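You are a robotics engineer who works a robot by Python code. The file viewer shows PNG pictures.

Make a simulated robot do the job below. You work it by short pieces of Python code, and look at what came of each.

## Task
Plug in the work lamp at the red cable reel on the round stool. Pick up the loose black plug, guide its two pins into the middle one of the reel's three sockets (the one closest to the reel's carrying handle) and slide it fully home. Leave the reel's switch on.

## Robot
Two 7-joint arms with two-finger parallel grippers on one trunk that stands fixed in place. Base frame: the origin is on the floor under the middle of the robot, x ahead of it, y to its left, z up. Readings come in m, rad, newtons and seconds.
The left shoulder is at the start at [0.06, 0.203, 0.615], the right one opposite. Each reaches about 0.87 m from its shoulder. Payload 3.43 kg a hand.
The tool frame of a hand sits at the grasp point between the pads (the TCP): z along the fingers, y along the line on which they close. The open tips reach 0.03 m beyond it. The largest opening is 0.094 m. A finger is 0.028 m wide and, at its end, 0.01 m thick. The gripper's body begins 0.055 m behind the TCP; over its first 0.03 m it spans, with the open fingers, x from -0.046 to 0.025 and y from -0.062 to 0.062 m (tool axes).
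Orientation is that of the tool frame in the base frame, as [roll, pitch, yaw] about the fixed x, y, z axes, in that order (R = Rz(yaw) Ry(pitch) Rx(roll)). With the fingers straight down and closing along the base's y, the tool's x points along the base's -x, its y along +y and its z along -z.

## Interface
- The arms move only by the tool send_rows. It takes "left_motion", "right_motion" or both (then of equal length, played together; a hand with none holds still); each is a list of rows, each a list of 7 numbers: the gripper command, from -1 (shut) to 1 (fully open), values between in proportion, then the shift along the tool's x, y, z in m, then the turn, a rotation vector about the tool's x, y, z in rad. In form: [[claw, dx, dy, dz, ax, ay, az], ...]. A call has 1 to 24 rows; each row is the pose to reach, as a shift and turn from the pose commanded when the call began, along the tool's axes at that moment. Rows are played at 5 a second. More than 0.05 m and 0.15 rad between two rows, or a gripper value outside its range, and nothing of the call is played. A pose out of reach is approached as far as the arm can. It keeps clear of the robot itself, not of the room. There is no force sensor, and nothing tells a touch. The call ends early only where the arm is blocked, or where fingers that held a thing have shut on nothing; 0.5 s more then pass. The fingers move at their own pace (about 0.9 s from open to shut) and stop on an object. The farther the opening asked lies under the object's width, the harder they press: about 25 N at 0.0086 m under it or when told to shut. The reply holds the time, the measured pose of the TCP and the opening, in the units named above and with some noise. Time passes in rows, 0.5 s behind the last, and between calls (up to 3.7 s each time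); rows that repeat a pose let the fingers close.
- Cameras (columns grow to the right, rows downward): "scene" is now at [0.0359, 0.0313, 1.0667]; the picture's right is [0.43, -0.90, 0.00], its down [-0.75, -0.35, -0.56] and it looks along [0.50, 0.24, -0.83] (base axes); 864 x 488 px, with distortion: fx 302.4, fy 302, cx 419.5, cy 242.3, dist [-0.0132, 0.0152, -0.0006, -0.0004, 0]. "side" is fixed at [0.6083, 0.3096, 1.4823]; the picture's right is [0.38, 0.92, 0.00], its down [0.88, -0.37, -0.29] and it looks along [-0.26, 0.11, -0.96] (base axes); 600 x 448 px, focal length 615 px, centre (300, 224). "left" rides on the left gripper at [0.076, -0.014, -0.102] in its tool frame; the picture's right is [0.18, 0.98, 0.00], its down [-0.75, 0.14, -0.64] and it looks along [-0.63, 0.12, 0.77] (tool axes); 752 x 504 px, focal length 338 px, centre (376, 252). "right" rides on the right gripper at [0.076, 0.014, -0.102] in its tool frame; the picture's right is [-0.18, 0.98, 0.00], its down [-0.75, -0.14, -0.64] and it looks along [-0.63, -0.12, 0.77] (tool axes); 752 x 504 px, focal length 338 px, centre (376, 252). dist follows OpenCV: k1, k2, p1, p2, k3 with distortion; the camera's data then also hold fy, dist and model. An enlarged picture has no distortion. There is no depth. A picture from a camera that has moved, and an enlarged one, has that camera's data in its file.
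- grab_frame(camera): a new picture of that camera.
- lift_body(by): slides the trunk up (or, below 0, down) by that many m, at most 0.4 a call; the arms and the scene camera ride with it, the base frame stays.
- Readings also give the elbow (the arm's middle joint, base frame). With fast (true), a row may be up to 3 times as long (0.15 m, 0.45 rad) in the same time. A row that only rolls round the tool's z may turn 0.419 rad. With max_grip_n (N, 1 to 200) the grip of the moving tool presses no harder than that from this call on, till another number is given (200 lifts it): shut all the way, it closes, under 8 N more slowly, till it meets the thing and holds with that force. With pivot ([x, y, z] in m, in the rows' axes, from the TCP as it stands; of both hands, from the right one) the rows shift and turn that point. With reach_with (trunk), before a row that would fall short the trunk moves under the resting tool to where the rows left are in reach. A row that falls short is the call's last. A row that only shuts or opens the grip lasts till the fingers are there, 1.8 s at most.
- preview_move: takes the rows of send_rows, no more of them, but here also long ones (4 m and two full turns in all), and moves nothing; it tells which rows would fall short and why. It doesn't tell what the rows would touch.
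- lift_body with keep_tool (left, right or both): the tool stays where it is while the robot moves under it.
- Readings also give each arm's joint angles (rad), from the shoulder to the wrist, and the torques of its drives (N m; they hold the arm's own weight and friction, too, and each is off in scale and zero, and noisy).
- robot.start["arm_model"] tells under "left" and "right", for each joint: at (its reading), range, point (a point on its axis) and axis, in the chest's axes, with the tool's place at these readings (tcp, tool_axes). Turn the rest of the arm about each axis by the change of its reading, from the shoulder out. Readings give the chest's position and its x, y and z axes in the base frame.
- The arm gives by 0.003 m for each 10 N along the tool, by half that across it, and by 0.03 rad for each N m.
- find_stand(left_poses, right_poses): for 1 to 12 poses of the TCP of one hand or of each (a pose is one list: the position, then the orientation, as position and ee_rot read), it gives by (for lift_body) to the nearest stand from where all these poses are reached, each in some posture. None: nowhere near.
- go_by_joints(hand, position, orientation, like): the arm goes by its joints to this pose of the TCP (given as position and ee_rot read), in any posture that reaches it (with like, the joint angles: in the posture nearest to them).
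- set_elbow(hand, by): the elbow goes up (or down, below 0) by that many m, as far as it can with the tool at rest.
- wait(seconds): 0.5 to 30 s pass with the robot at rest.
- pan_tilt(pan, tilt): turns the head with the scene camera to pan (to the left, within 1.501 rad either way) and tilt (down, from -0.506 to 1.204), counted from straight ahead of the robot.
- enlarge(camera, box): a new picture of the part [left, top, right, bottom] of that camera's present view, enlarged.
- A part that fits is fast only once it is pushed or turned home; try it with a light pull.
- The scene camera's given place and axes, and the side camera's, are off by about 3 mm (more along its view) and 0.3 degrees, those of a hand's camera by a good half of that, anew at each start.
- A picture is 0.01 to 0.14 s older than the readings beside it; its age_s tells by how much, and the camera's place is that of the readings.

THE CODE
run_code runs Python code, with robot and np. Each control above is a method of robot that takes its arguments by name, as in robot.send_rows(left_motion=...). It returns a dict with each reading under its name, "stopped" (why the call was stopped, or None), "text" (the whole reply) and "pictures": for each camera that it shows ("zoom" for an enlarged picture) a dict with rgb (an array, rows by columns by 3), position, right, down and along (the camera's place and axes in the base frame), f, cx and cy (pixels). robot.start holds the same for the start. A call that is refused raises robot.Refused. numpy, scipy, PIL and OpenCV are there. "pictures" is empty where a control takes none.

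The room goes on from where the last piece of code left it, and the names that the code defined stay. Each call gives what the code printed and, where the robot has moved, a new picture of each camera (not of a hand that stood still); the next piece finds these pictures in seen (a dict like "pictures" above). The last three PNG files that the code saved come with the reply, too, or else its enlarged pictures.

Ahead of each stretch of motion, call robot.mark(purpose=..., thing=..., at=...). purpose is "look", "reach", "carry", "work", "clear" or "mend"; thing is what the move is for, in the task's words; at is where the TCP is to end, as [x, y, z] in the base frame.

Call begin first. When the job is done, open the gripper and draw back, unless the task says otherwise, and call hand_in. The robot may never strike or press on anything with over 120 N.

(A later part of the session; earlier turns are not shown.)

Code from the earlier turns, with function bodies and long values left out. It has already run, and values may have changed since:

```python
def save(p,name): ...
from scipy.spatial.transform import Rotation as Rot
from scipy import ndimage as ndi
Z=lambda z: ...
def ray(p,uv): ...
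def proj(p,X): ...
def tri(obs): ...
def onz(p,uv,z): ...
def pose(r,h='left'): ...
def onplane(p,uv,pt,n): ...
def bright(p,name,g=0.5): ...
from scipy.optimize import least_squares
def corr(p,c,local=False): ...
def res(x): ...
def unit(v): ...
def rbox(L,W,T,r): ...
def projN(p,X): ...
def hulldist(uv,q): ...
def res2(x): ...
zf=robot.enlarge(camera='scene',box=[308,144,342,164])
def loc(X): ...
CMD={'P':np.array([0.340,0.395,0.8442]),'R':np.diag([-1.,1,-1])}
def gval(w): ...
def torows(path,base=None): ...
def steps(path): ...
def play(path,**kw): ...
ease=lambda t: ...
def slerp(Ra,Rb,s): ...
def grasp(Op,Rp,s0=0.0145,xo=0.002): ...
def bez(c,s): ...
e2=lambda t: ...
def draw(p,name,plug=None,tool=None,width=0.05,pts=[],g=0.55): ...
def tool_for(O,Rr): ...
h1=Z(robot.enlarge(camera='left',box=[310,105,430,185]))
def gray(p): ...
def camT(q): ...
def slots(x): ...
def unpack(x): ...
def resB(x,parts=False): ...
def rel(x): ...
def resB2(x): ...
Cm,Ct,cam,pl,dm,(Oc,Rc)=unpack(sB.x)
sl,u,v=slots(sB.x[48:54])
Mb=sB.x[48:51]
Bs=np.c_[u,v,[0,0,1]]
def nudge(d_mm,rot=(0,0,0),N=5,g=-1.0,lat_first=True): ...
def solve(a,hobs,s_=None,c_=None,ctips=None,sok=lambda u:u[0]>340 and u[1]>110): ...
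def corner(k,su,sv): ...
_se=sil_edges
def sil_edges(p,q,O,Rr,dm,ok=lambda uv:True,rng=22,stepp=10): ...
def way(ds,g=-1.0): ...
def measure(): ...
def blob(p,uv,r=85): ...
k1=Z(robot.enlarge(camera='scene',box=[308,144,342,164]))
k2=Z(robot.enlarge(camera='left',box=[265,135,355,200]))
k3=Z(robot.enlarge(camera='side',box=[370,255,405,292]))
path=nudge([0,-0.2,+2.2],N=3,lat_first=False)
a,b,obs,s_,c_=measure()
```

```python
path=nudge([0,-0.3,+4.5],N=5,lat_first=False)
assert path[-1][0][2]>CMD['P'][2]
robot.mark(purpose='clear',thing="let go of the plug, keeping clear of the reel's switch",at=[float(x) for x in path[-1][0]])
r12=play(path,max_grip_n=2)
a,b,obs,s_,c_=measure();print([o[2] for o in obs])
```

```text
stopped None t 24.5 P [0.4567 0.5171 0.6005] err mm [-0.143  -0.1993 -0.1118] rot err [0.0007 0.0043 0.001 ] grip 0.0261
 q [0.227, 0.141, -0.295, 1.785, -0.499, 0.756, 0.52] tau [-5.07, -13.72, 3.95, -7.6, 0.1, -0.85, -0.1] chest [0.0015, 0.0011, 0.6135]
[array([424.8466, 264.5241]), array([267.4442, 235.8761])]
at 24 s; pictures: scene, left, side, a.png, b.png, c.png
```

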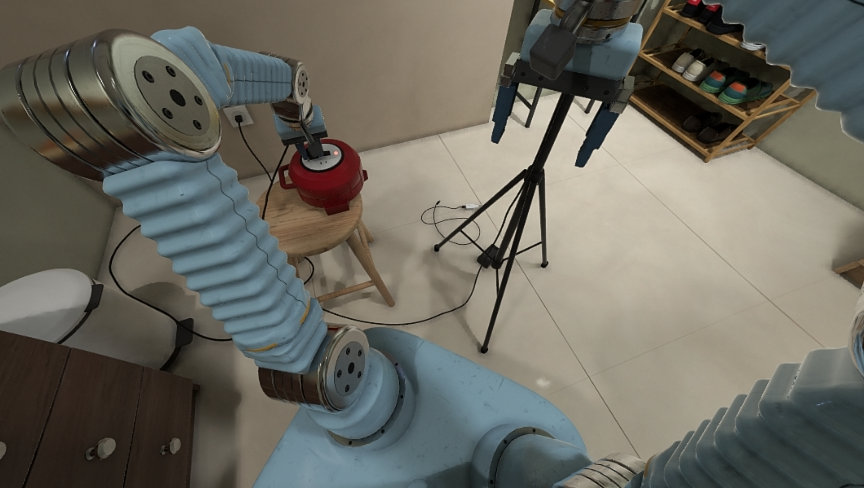

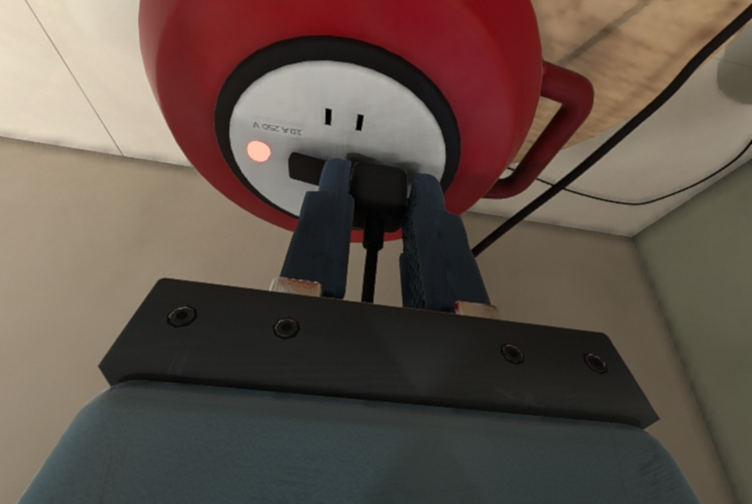

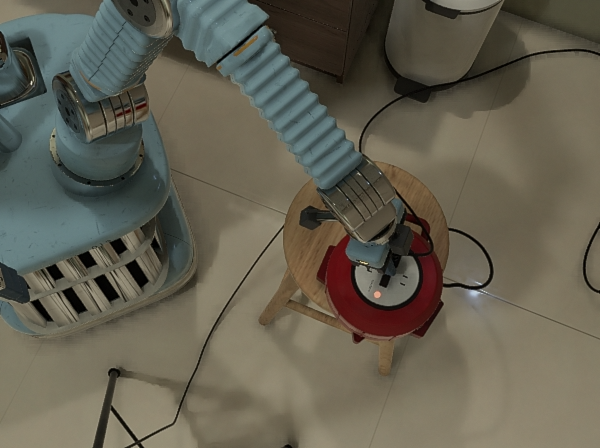

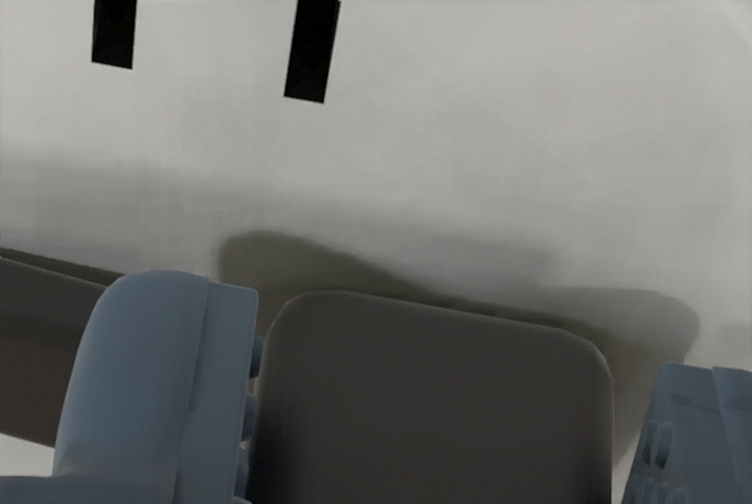

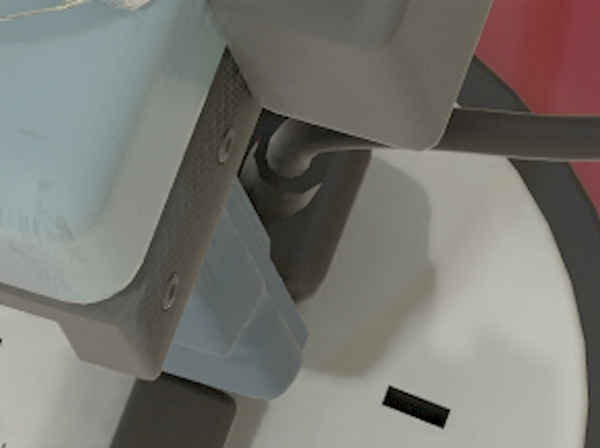

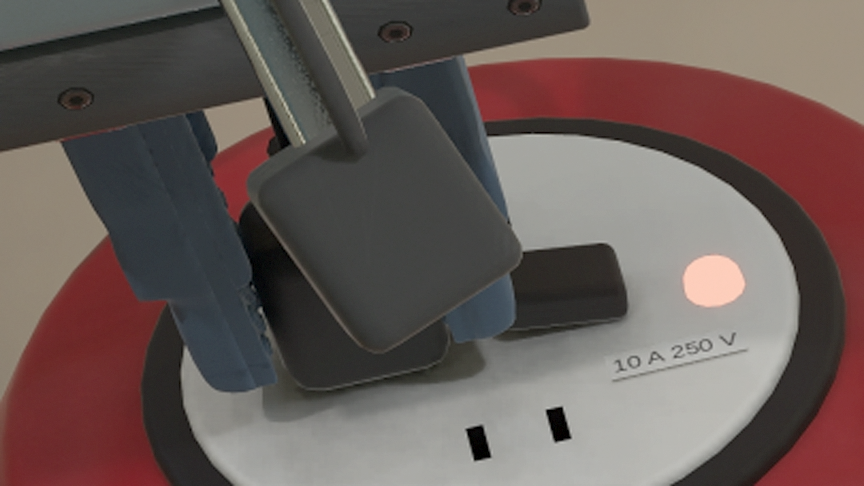

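```python
k1=Z(robot.enlarge(camera='scene',box=[308,144,342,164]));k2=Z(robot.enlarge(camera='left',box=[265,100,385,190]));k3=Z(robot.enlarge(camera='side',box=[370,255,405,292]))
def edge_line(p,p0,p1,sign,n=30,r=9):
    g=gray(p);out=[]
    for t in np.linspace(0,1,n):
        x,y=np.array(p0)*(1-t)+np.array(p1)*t;ys=y+np.arange(-r,r,.1)
        pr=ndi.map_coordinates(g,[ys-.5,np.full_like(ys,x-.5)],order=3);out.append((x,ys[(sign*ndi.gaussian_filter1d(pr,6,order=1)).argmax()]))
    o=np.array(out);c=np.polyfit(o[:,0],o[:,1],1);return [(x,np.polyval(c,x)) for x in(p0[0],p1[0])],np.std(np.polyval(c,o[:,0])-o[:,1])
def tilt(q,l,vv):
    X=[Bs.T@(onplane(q,uv,Mb+v*vv,v)-Mb)*1000 for uv in l];d=X[1]-X[0];return np.degrees(np.arctan(d[2]/d[0])),X
l,e=edge_line(Z(zf),(398,197),(490,194),-1);print('start scene',e,tilt(cam('scene',0,Z(zf)),l,.006))
l,e=edge_line(k1,(420,196),(490,190),-1);print('now scene',e,tilt(cam('scene',3,k1),l,.006))
l,e=edge_line(h1,(10,150),(130,192),1);print('before hand',e,tilt(cam('left',3,h1),l,.006))
bright(k1,'a.png');bright(k2,'b.png');bright(k3,'c.png')
```

```text
start scene 0.18285314807508873 (np.float64(-13.614296339360685), [array([25.694 ,  6.    ,  8.9304]), array([39.69  ,  6.    ,  5.5408])])
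now scene 0.21238456991273372 (np.float64(-8.333875603259466), [array([28.9692,  6.    ,  7.8252]), array([39.878 ,  6.    ,  6.2272])])
before hand 0.06126382868366106 (np.float64(-13.946781446371247), [array([36.3222,  6.    ,  6.2762]), array([25.9299,  6.    ,  8.857 ])])
at 24 s; pictures: a.png, b.png, c.png
```

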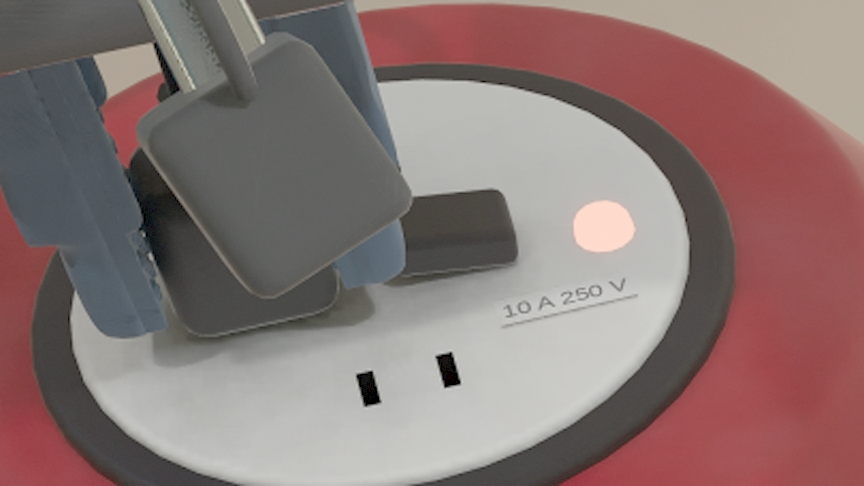

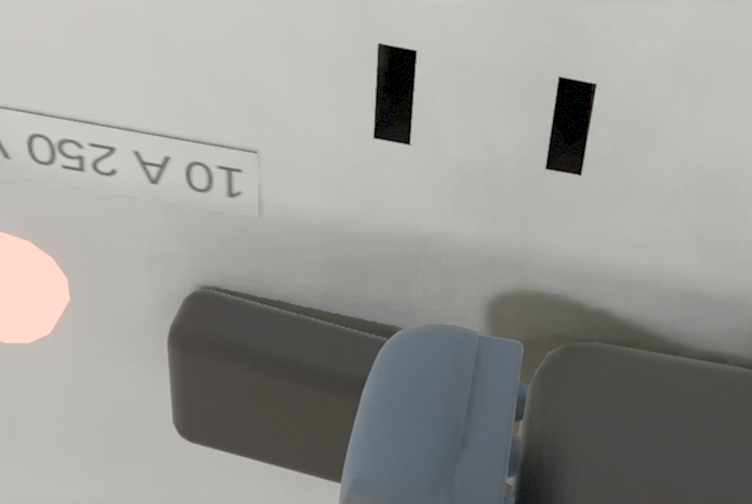

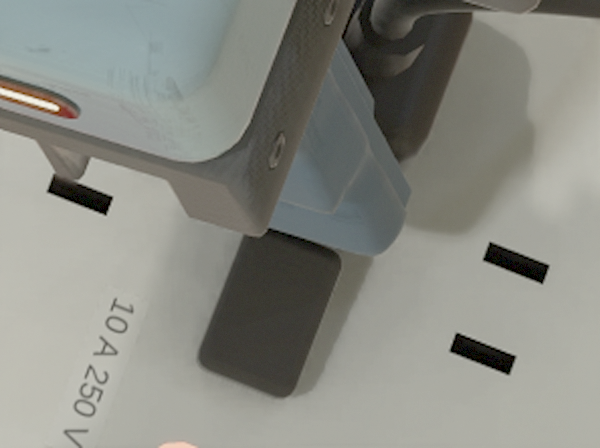

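```python
robot.mark(purpose='mend',thing="set the reel's switch back to its full on position",at=[float(x) for x in CMD['P']+[0,0,-0.0103]])
r13=play([(CMD['P'].copy(),CMD['R'].copy(),gval(0.076))],max_grip_n=200)
k1=Z(robot.enlarge(camera='scene',box=[298,138,342,166]));k2=Z(robot.enlarge(camera='left',box=[235,100,415,220]));k3=Z(robot.enlarge(camera='side',box=[360,250,415,300]))
bright(k1,'a.png');bright(k2,'b.png');bright(k3,'c.png')
```

```text
stopped None t 25.3 P [0.4558 0.5177 0.6026] err mm [-1.043   0.4007  1.9882] rot err [ 0.0002  0.0009 -0.002 ] grip 0.0765
 q [0.227, 0.14, -0.295, 1.785, -0.494, 0.754, 0.515] tau [-3.06, -11.46, 2.67, -6.58, -0.16, -0.3, -0.07] chest [0.0014, 0.0009, 0.6135]
at 25 s; pictures: scene, left, side, a.png, b.png, c.png
```

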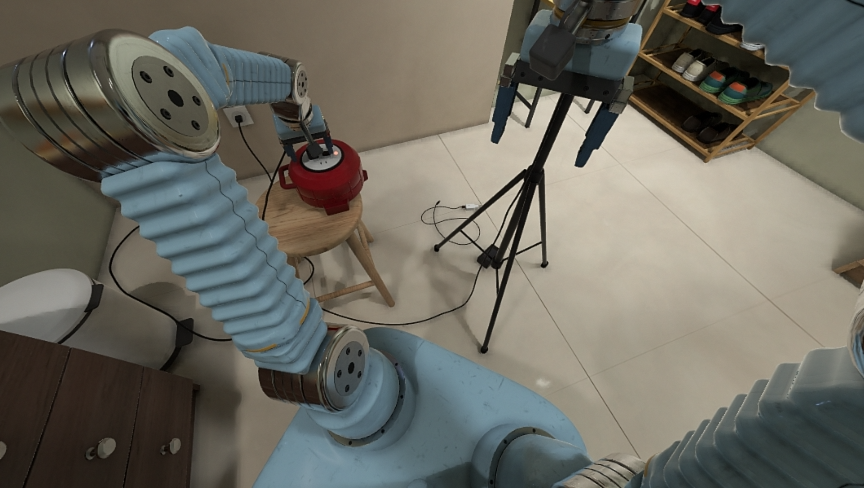

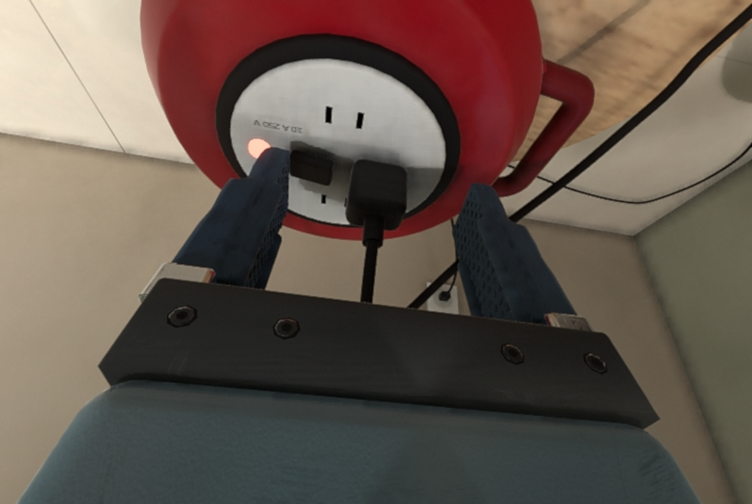

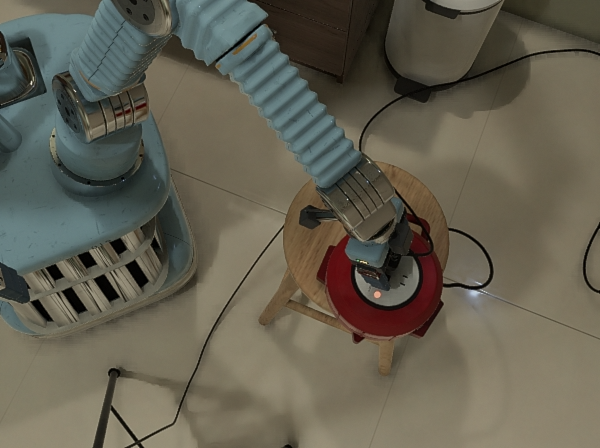

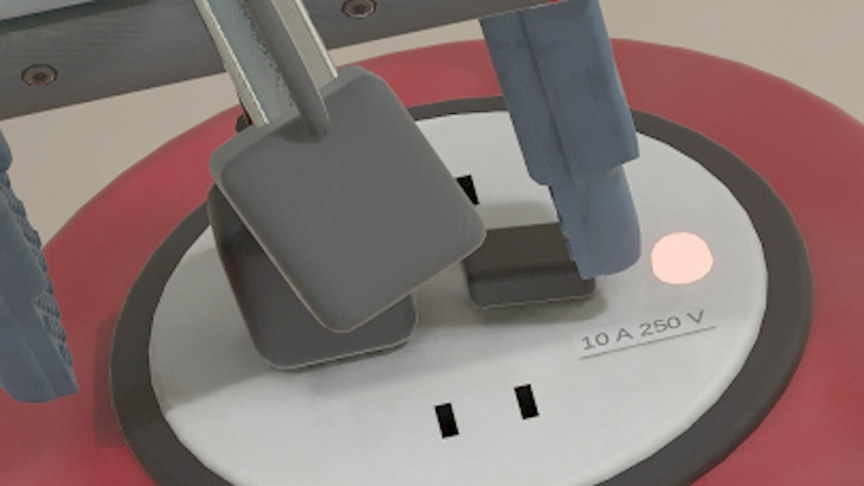

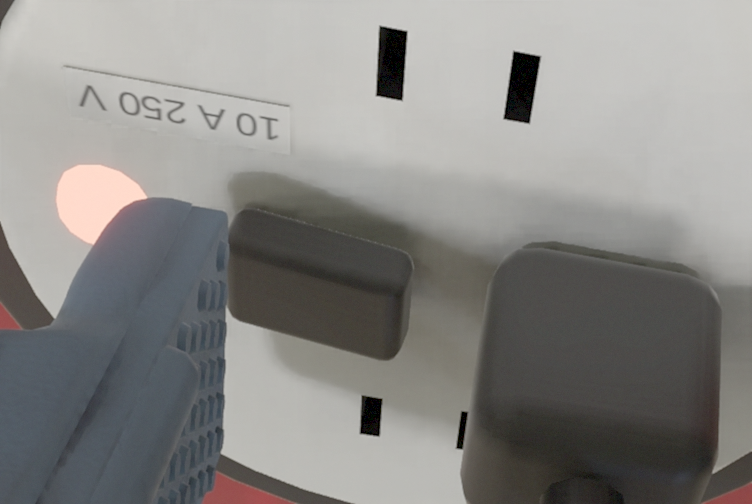

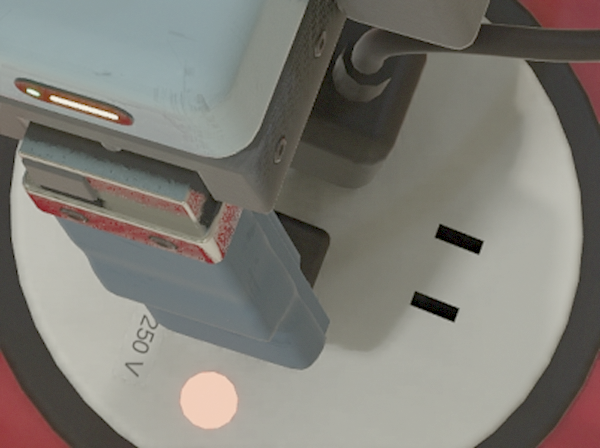

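```python
ob=[(k2,sl[k],blob(k2,uv,r=55),.4) for k,uv in(('Ai',(392,63)),('Ao',(522,87)),('Ci',(371,416)))]
def f(x): return np.r_[x[:3]/.001,x[3:]/.002,np.concatenate([(proj(corr(p,Cm['left']+x),X)-uv)/s for p,X,uv,s in ob])]
xx=least_squares(f,np.zeros(6),x_scale=.001);print(xx.fun);q2=corr(k2,Cm['left']+xx.x)
P,R=pose(r13);lc=lambda X:Bs.T@(X-Mb)*1000
for xq in(.012,0,-.012):print(lc(P+R@[xq,-.03825,.03]))
print('hand corner',lc(onplane(q2,(228,212),P+R[:,2]*.03,R[:,2])))
print('scene corner',lc(onplane(cam('scene',3,k1),(581,278),P+R[:,2]*.03,R[:,2])))
print('side corner',lc(onplane(cam('side',3,k3),(329,326),P+R[:,2]*.03,R[:,2])))
l,e=edge_line(k2,(255,322),(370,355),1);print(e,tilt(q2,l,.006))
print('far end',lc(onplane(q2,(229,250),Mb-v*.005,v)))
```

```text
[  3.3475   0.9252 -12.4023 -11.7293  -5.4598  -0.8775  12.5215  -0.5293  -9.3561  -5.4994  -4.1266   7.9701]
[ 37.8335 -13.7209  13.0674]
[37.8935 -2.4241 17.1145]
[37.9535  8.8727 21.1616]
hand corner [ 40.9392 -14.9597  12.6243]
scene corner [ 39.3464 -16.2145  12.1744]
side corner [40.718  10.0222 21.5739]
0.06606064935461312 (np.float64(-8.27015207045829), [array([39.5256,  6.    ,  9.7826]), array([25.5477,  6.    , 11.8143])])
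far end [42.1497 -5.      8.7402]
at 25 s; pictures: none, as the robot has not moved
```

```python
path=nudge([-1.5,0,-10.3],N=6)
print('from',CMD['P'],'to',path[-1][0])
path=[(P_,R_,gval(0.076)) for P_,R_,g in path]
r14=play(path)
k1=Z(robot.enlarge(camera='scene',box=[298,138,342,166]));k2=Z(robot.enlarge(camera='left',box=[235,100,415,220]));k3=Z(robot.enlarge(camera='side',box=[360,250,415,300]))
bright(k1,'a.png');bright(k2,'b.png');bright(k3,'c.png')
```

```text
from [0.4568 0.5173 0.6006] to [0.4558 0.5184 0.5903]
stopped None t 26.6 P [0.4553 0.5177 0.5938] err mm [-0.4797 -0.6573  3.4882] rot err [-0.0019 -0.0026 -0.0014] grip 0.0766
 q [0.234, 0.148, -0.298, 1.799, -0.494, 0.728, 0.515] tau [-2.16, -10.56, 1.68, -5.22, -0.21, -0.11, -0.11] chest [0.0013, 0.0008, 0.6136]
at 27 s; pictures: scene, left, side, a.png, b.png, c.png
```

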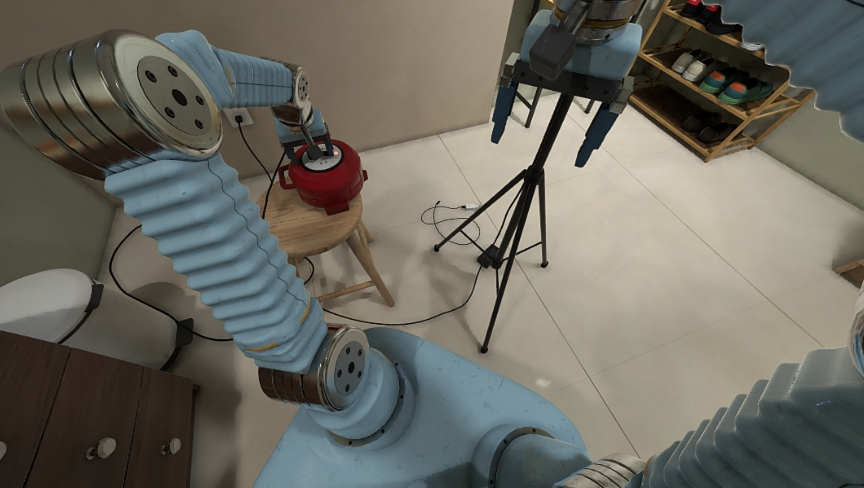

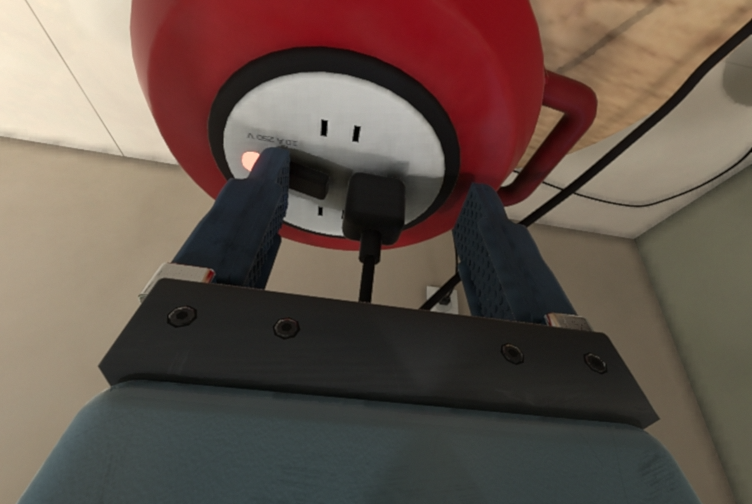

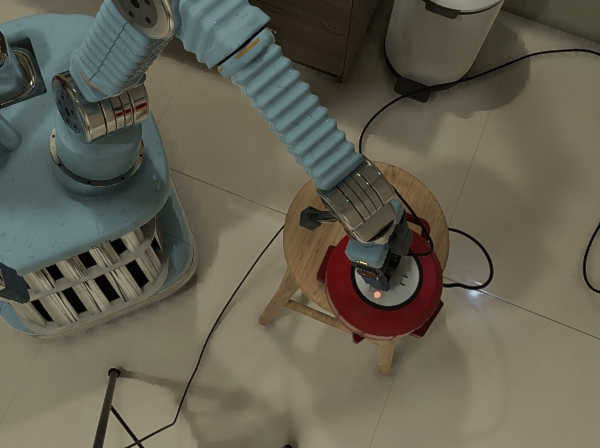

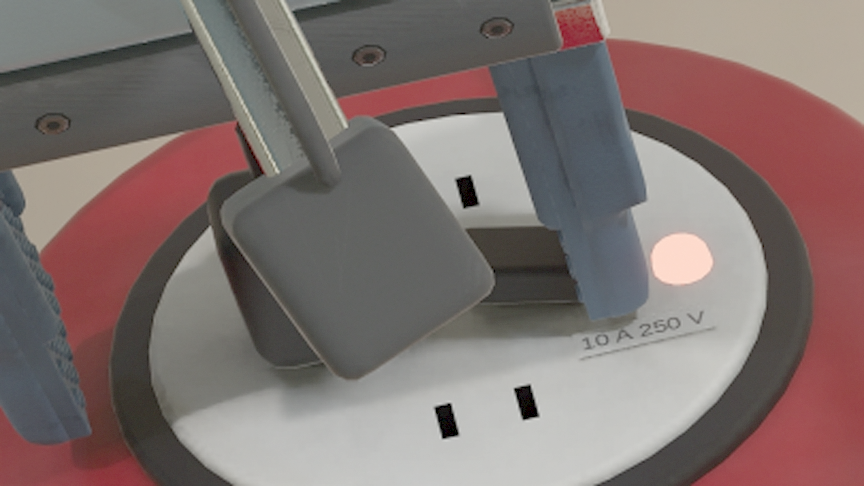

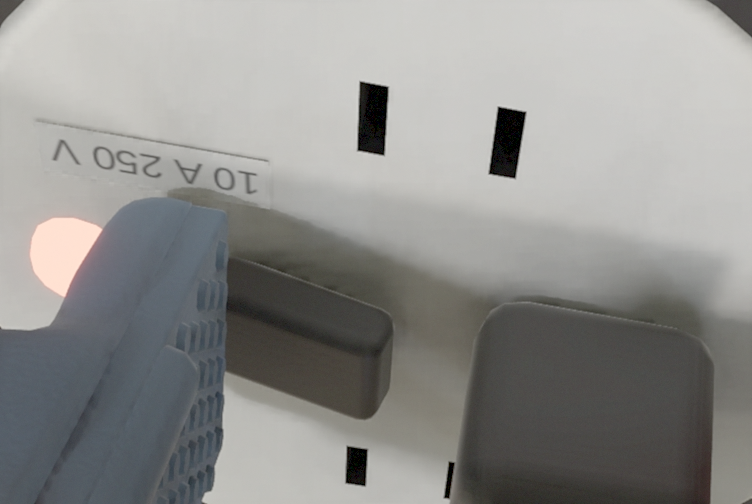

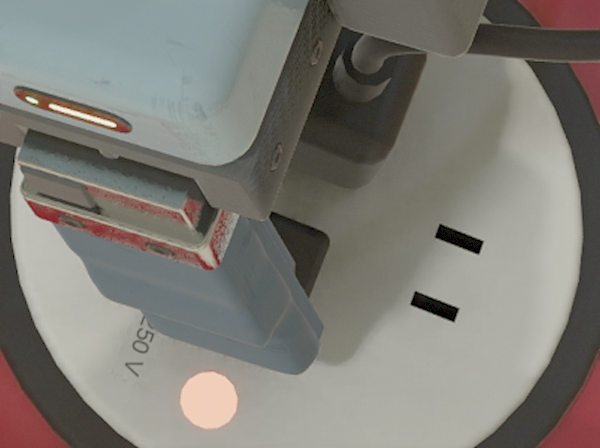

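```python
l,e=edge_line(k2,(240,377),(345,412),1);ang=tilt(corr(k2,Cm['left']),l,.006)[0];print('rocker',e,ang)
assert ang<-12.5
Pa=CMD['P'].copy();up=np.array([0,0,1.]);Pe=Pa+0.15*up-0.085*v
N=14
path=[(bez([Pa,Pa+0.03*up-0.006*v,Pa+0.07*up-0.06*v,Pe],ease(t)),CMD['R'].copy(),gval(0.076+0.018*np.clip((t-0.45)/0.4,0,1))) for t in np.arange(1,N+1)/N]
assert all(p[0][2]>Pa[2] for p in path)
robot.mark(purpose='clear',thing='black plug and cable reel',at=[float(x) for x in Pe])
r15=play(path)
k1=Z(robot.enlarge(camera='scene',box=[298,136,342,166]));k3=Z(robot.enlarge(camera='side',box=[365,240,420,300]))
Ln=robot.grab_frame(camera='left')['pictures']['left'];c=proj(Ln,Mb+u*.015+up*.01);print(c)
bright(k1,'a.png');bright(k3,'c.png')
if c[1]>-10:
    t=int(max(0,c[1]-40));k2=Z(robot.enlarge(camera='left',box=[int(c[0]-60),t,int(c[0]+60),t+80]));bright(k2,'b.png')
```

```text
rocker 0.08369952910805416 -13.903221437542449
stopped None t 29.7 P [0.3944 0.4567 0.7417] err mm [-1.4262 -1.4029  1.3882] rot err [ 0.0009 -0.0012 -0.0003] grip 0.0939
 q [0.098, -0.175, -0.15, 1.772, -0.567, 1.169, 0.616] tau [-2.07, -6.47, 3.8, -7.15, -0.33, -0.26, -0.01] chest [0.0012, 0.0008, 0.6135]
[353.0216 128.3275]
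at 30 s; pictures: scene, left, side, a.png, c.png, b.png
```

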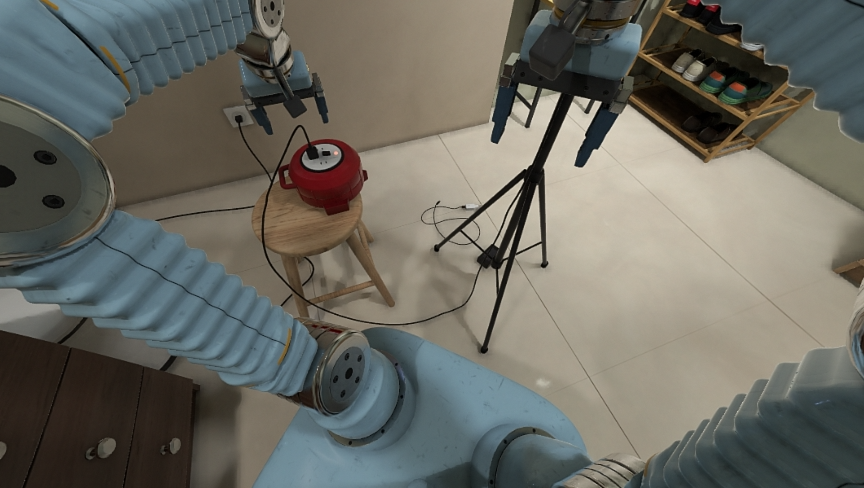

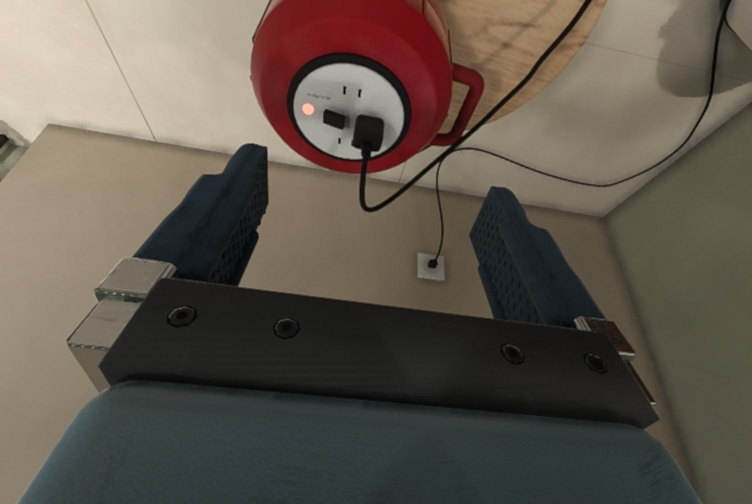

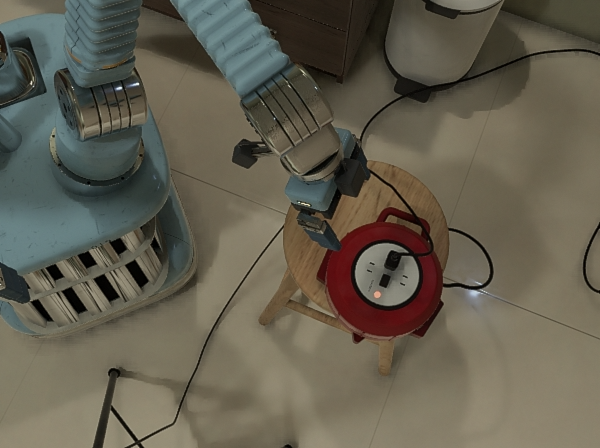

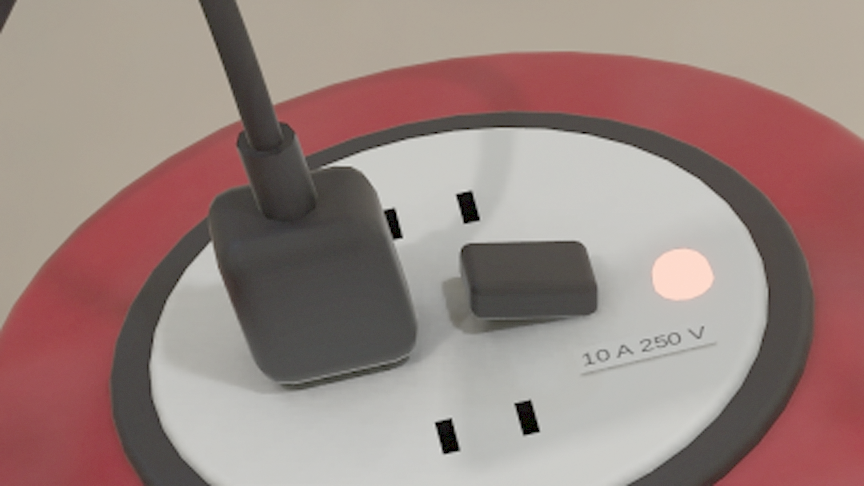

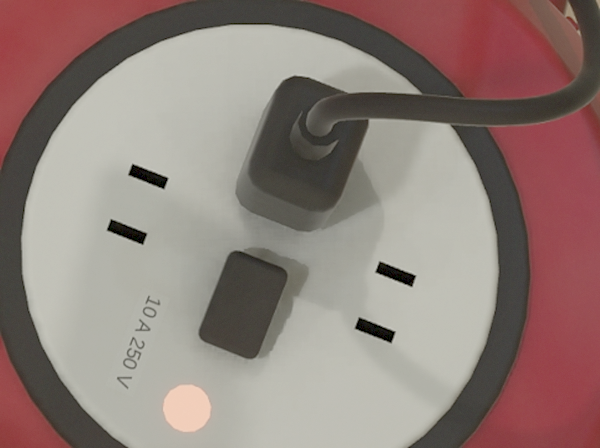

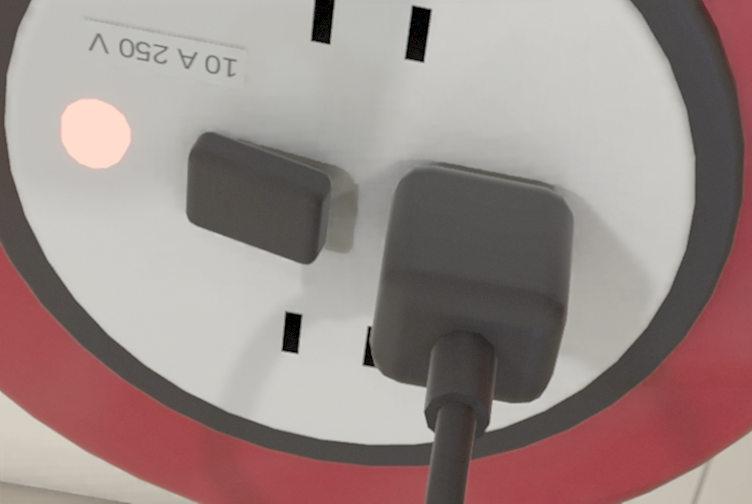

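```python
def sblob(p,uv,r):
    g=p['rgb'].astype(float).mean(2);u_,v_=uv;t=max(0,v_-r);w=g[t:v_+r,u_-r:u_+r];ys,xs=np.nonzero(w<np.median(w)*.55);return np.array([xs.mean()+u_-r+.5,ys.mean()+t+.5])
qs=[]
for p,n,d in((k1,'scene',{'Ao':(447,437),'Ai':(527,417),'Ci':(468,207)}),(k3,'side',{'Ao':(148,176),'Ai':(127,231),'Co':(395,274),'Ci':(375,330)}),(k2,'left',{'Ao':(418,34),'Ci':(291,332)})):
    ob=[(sl[k],sblob(p,uv,34 if n=='left' else 25)) for k,uv in d.items()]
    f=lambda x:np.r_[x[:3]/.0007,x[3:]/.0015,np.concatenate([(proj(corr(p,Cm[n]+x),X)-uv)/.4 for X,uv in ob])]
    xx=least_squares(f,np.zeros(6),x_scale=.001);qs.append(corr(p,Cm[n]+xx.x));print(n,np.round(xx.fun,1))
Rn=np.c_[[0,0,-1],u,-v];es=[_se(p,q,Mb,Rn,dm,rng=10,stepp=10) for p,q in zip((k1,k3,k2),qs)]
f=lambda x:np.concatenate([hulldist(projN(q,Mb+Bs@x[:3]+rbox(*dm[:4])@(Rot.from_rotvec(Bs@x[3:]).as_matrix()@Rn).T),e) for q,e in zip(qs,es)])
xx=least_squares(f,np.zeros(6),x_scale=.001,loss='soft_l1');print('plug face vs plate mm',xx.x[:3]*1000,'tilt deg',np.degrees(xx.x[3:]),np.std(xx.fun))
```

```text
scene [-0.   0.4 -0.3 -0.  -0.1  0.2 -0.7  0.3  0.5  0.3  0.2 -0.6]
side [-0.  -0.1 -0.4  0.1  0.1  0.2  0.1 -0.7 -0.6  0.2 -0.1 -0.1  0.6  0.6]
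left [ 2.6  1.   0.9 -0.3  0.4  1.6  1.   0.6 -0.9 -0.6]
plug face vs plate mm [ 0.1302 -0.4762  0.0332] tilt deg [-1.4297  0.2613 -0.2613] 2.637670415429991
at 30 s; pictures: none, as the robot has not moved
```

Request:
hand_in()

```text
Handed in.
```

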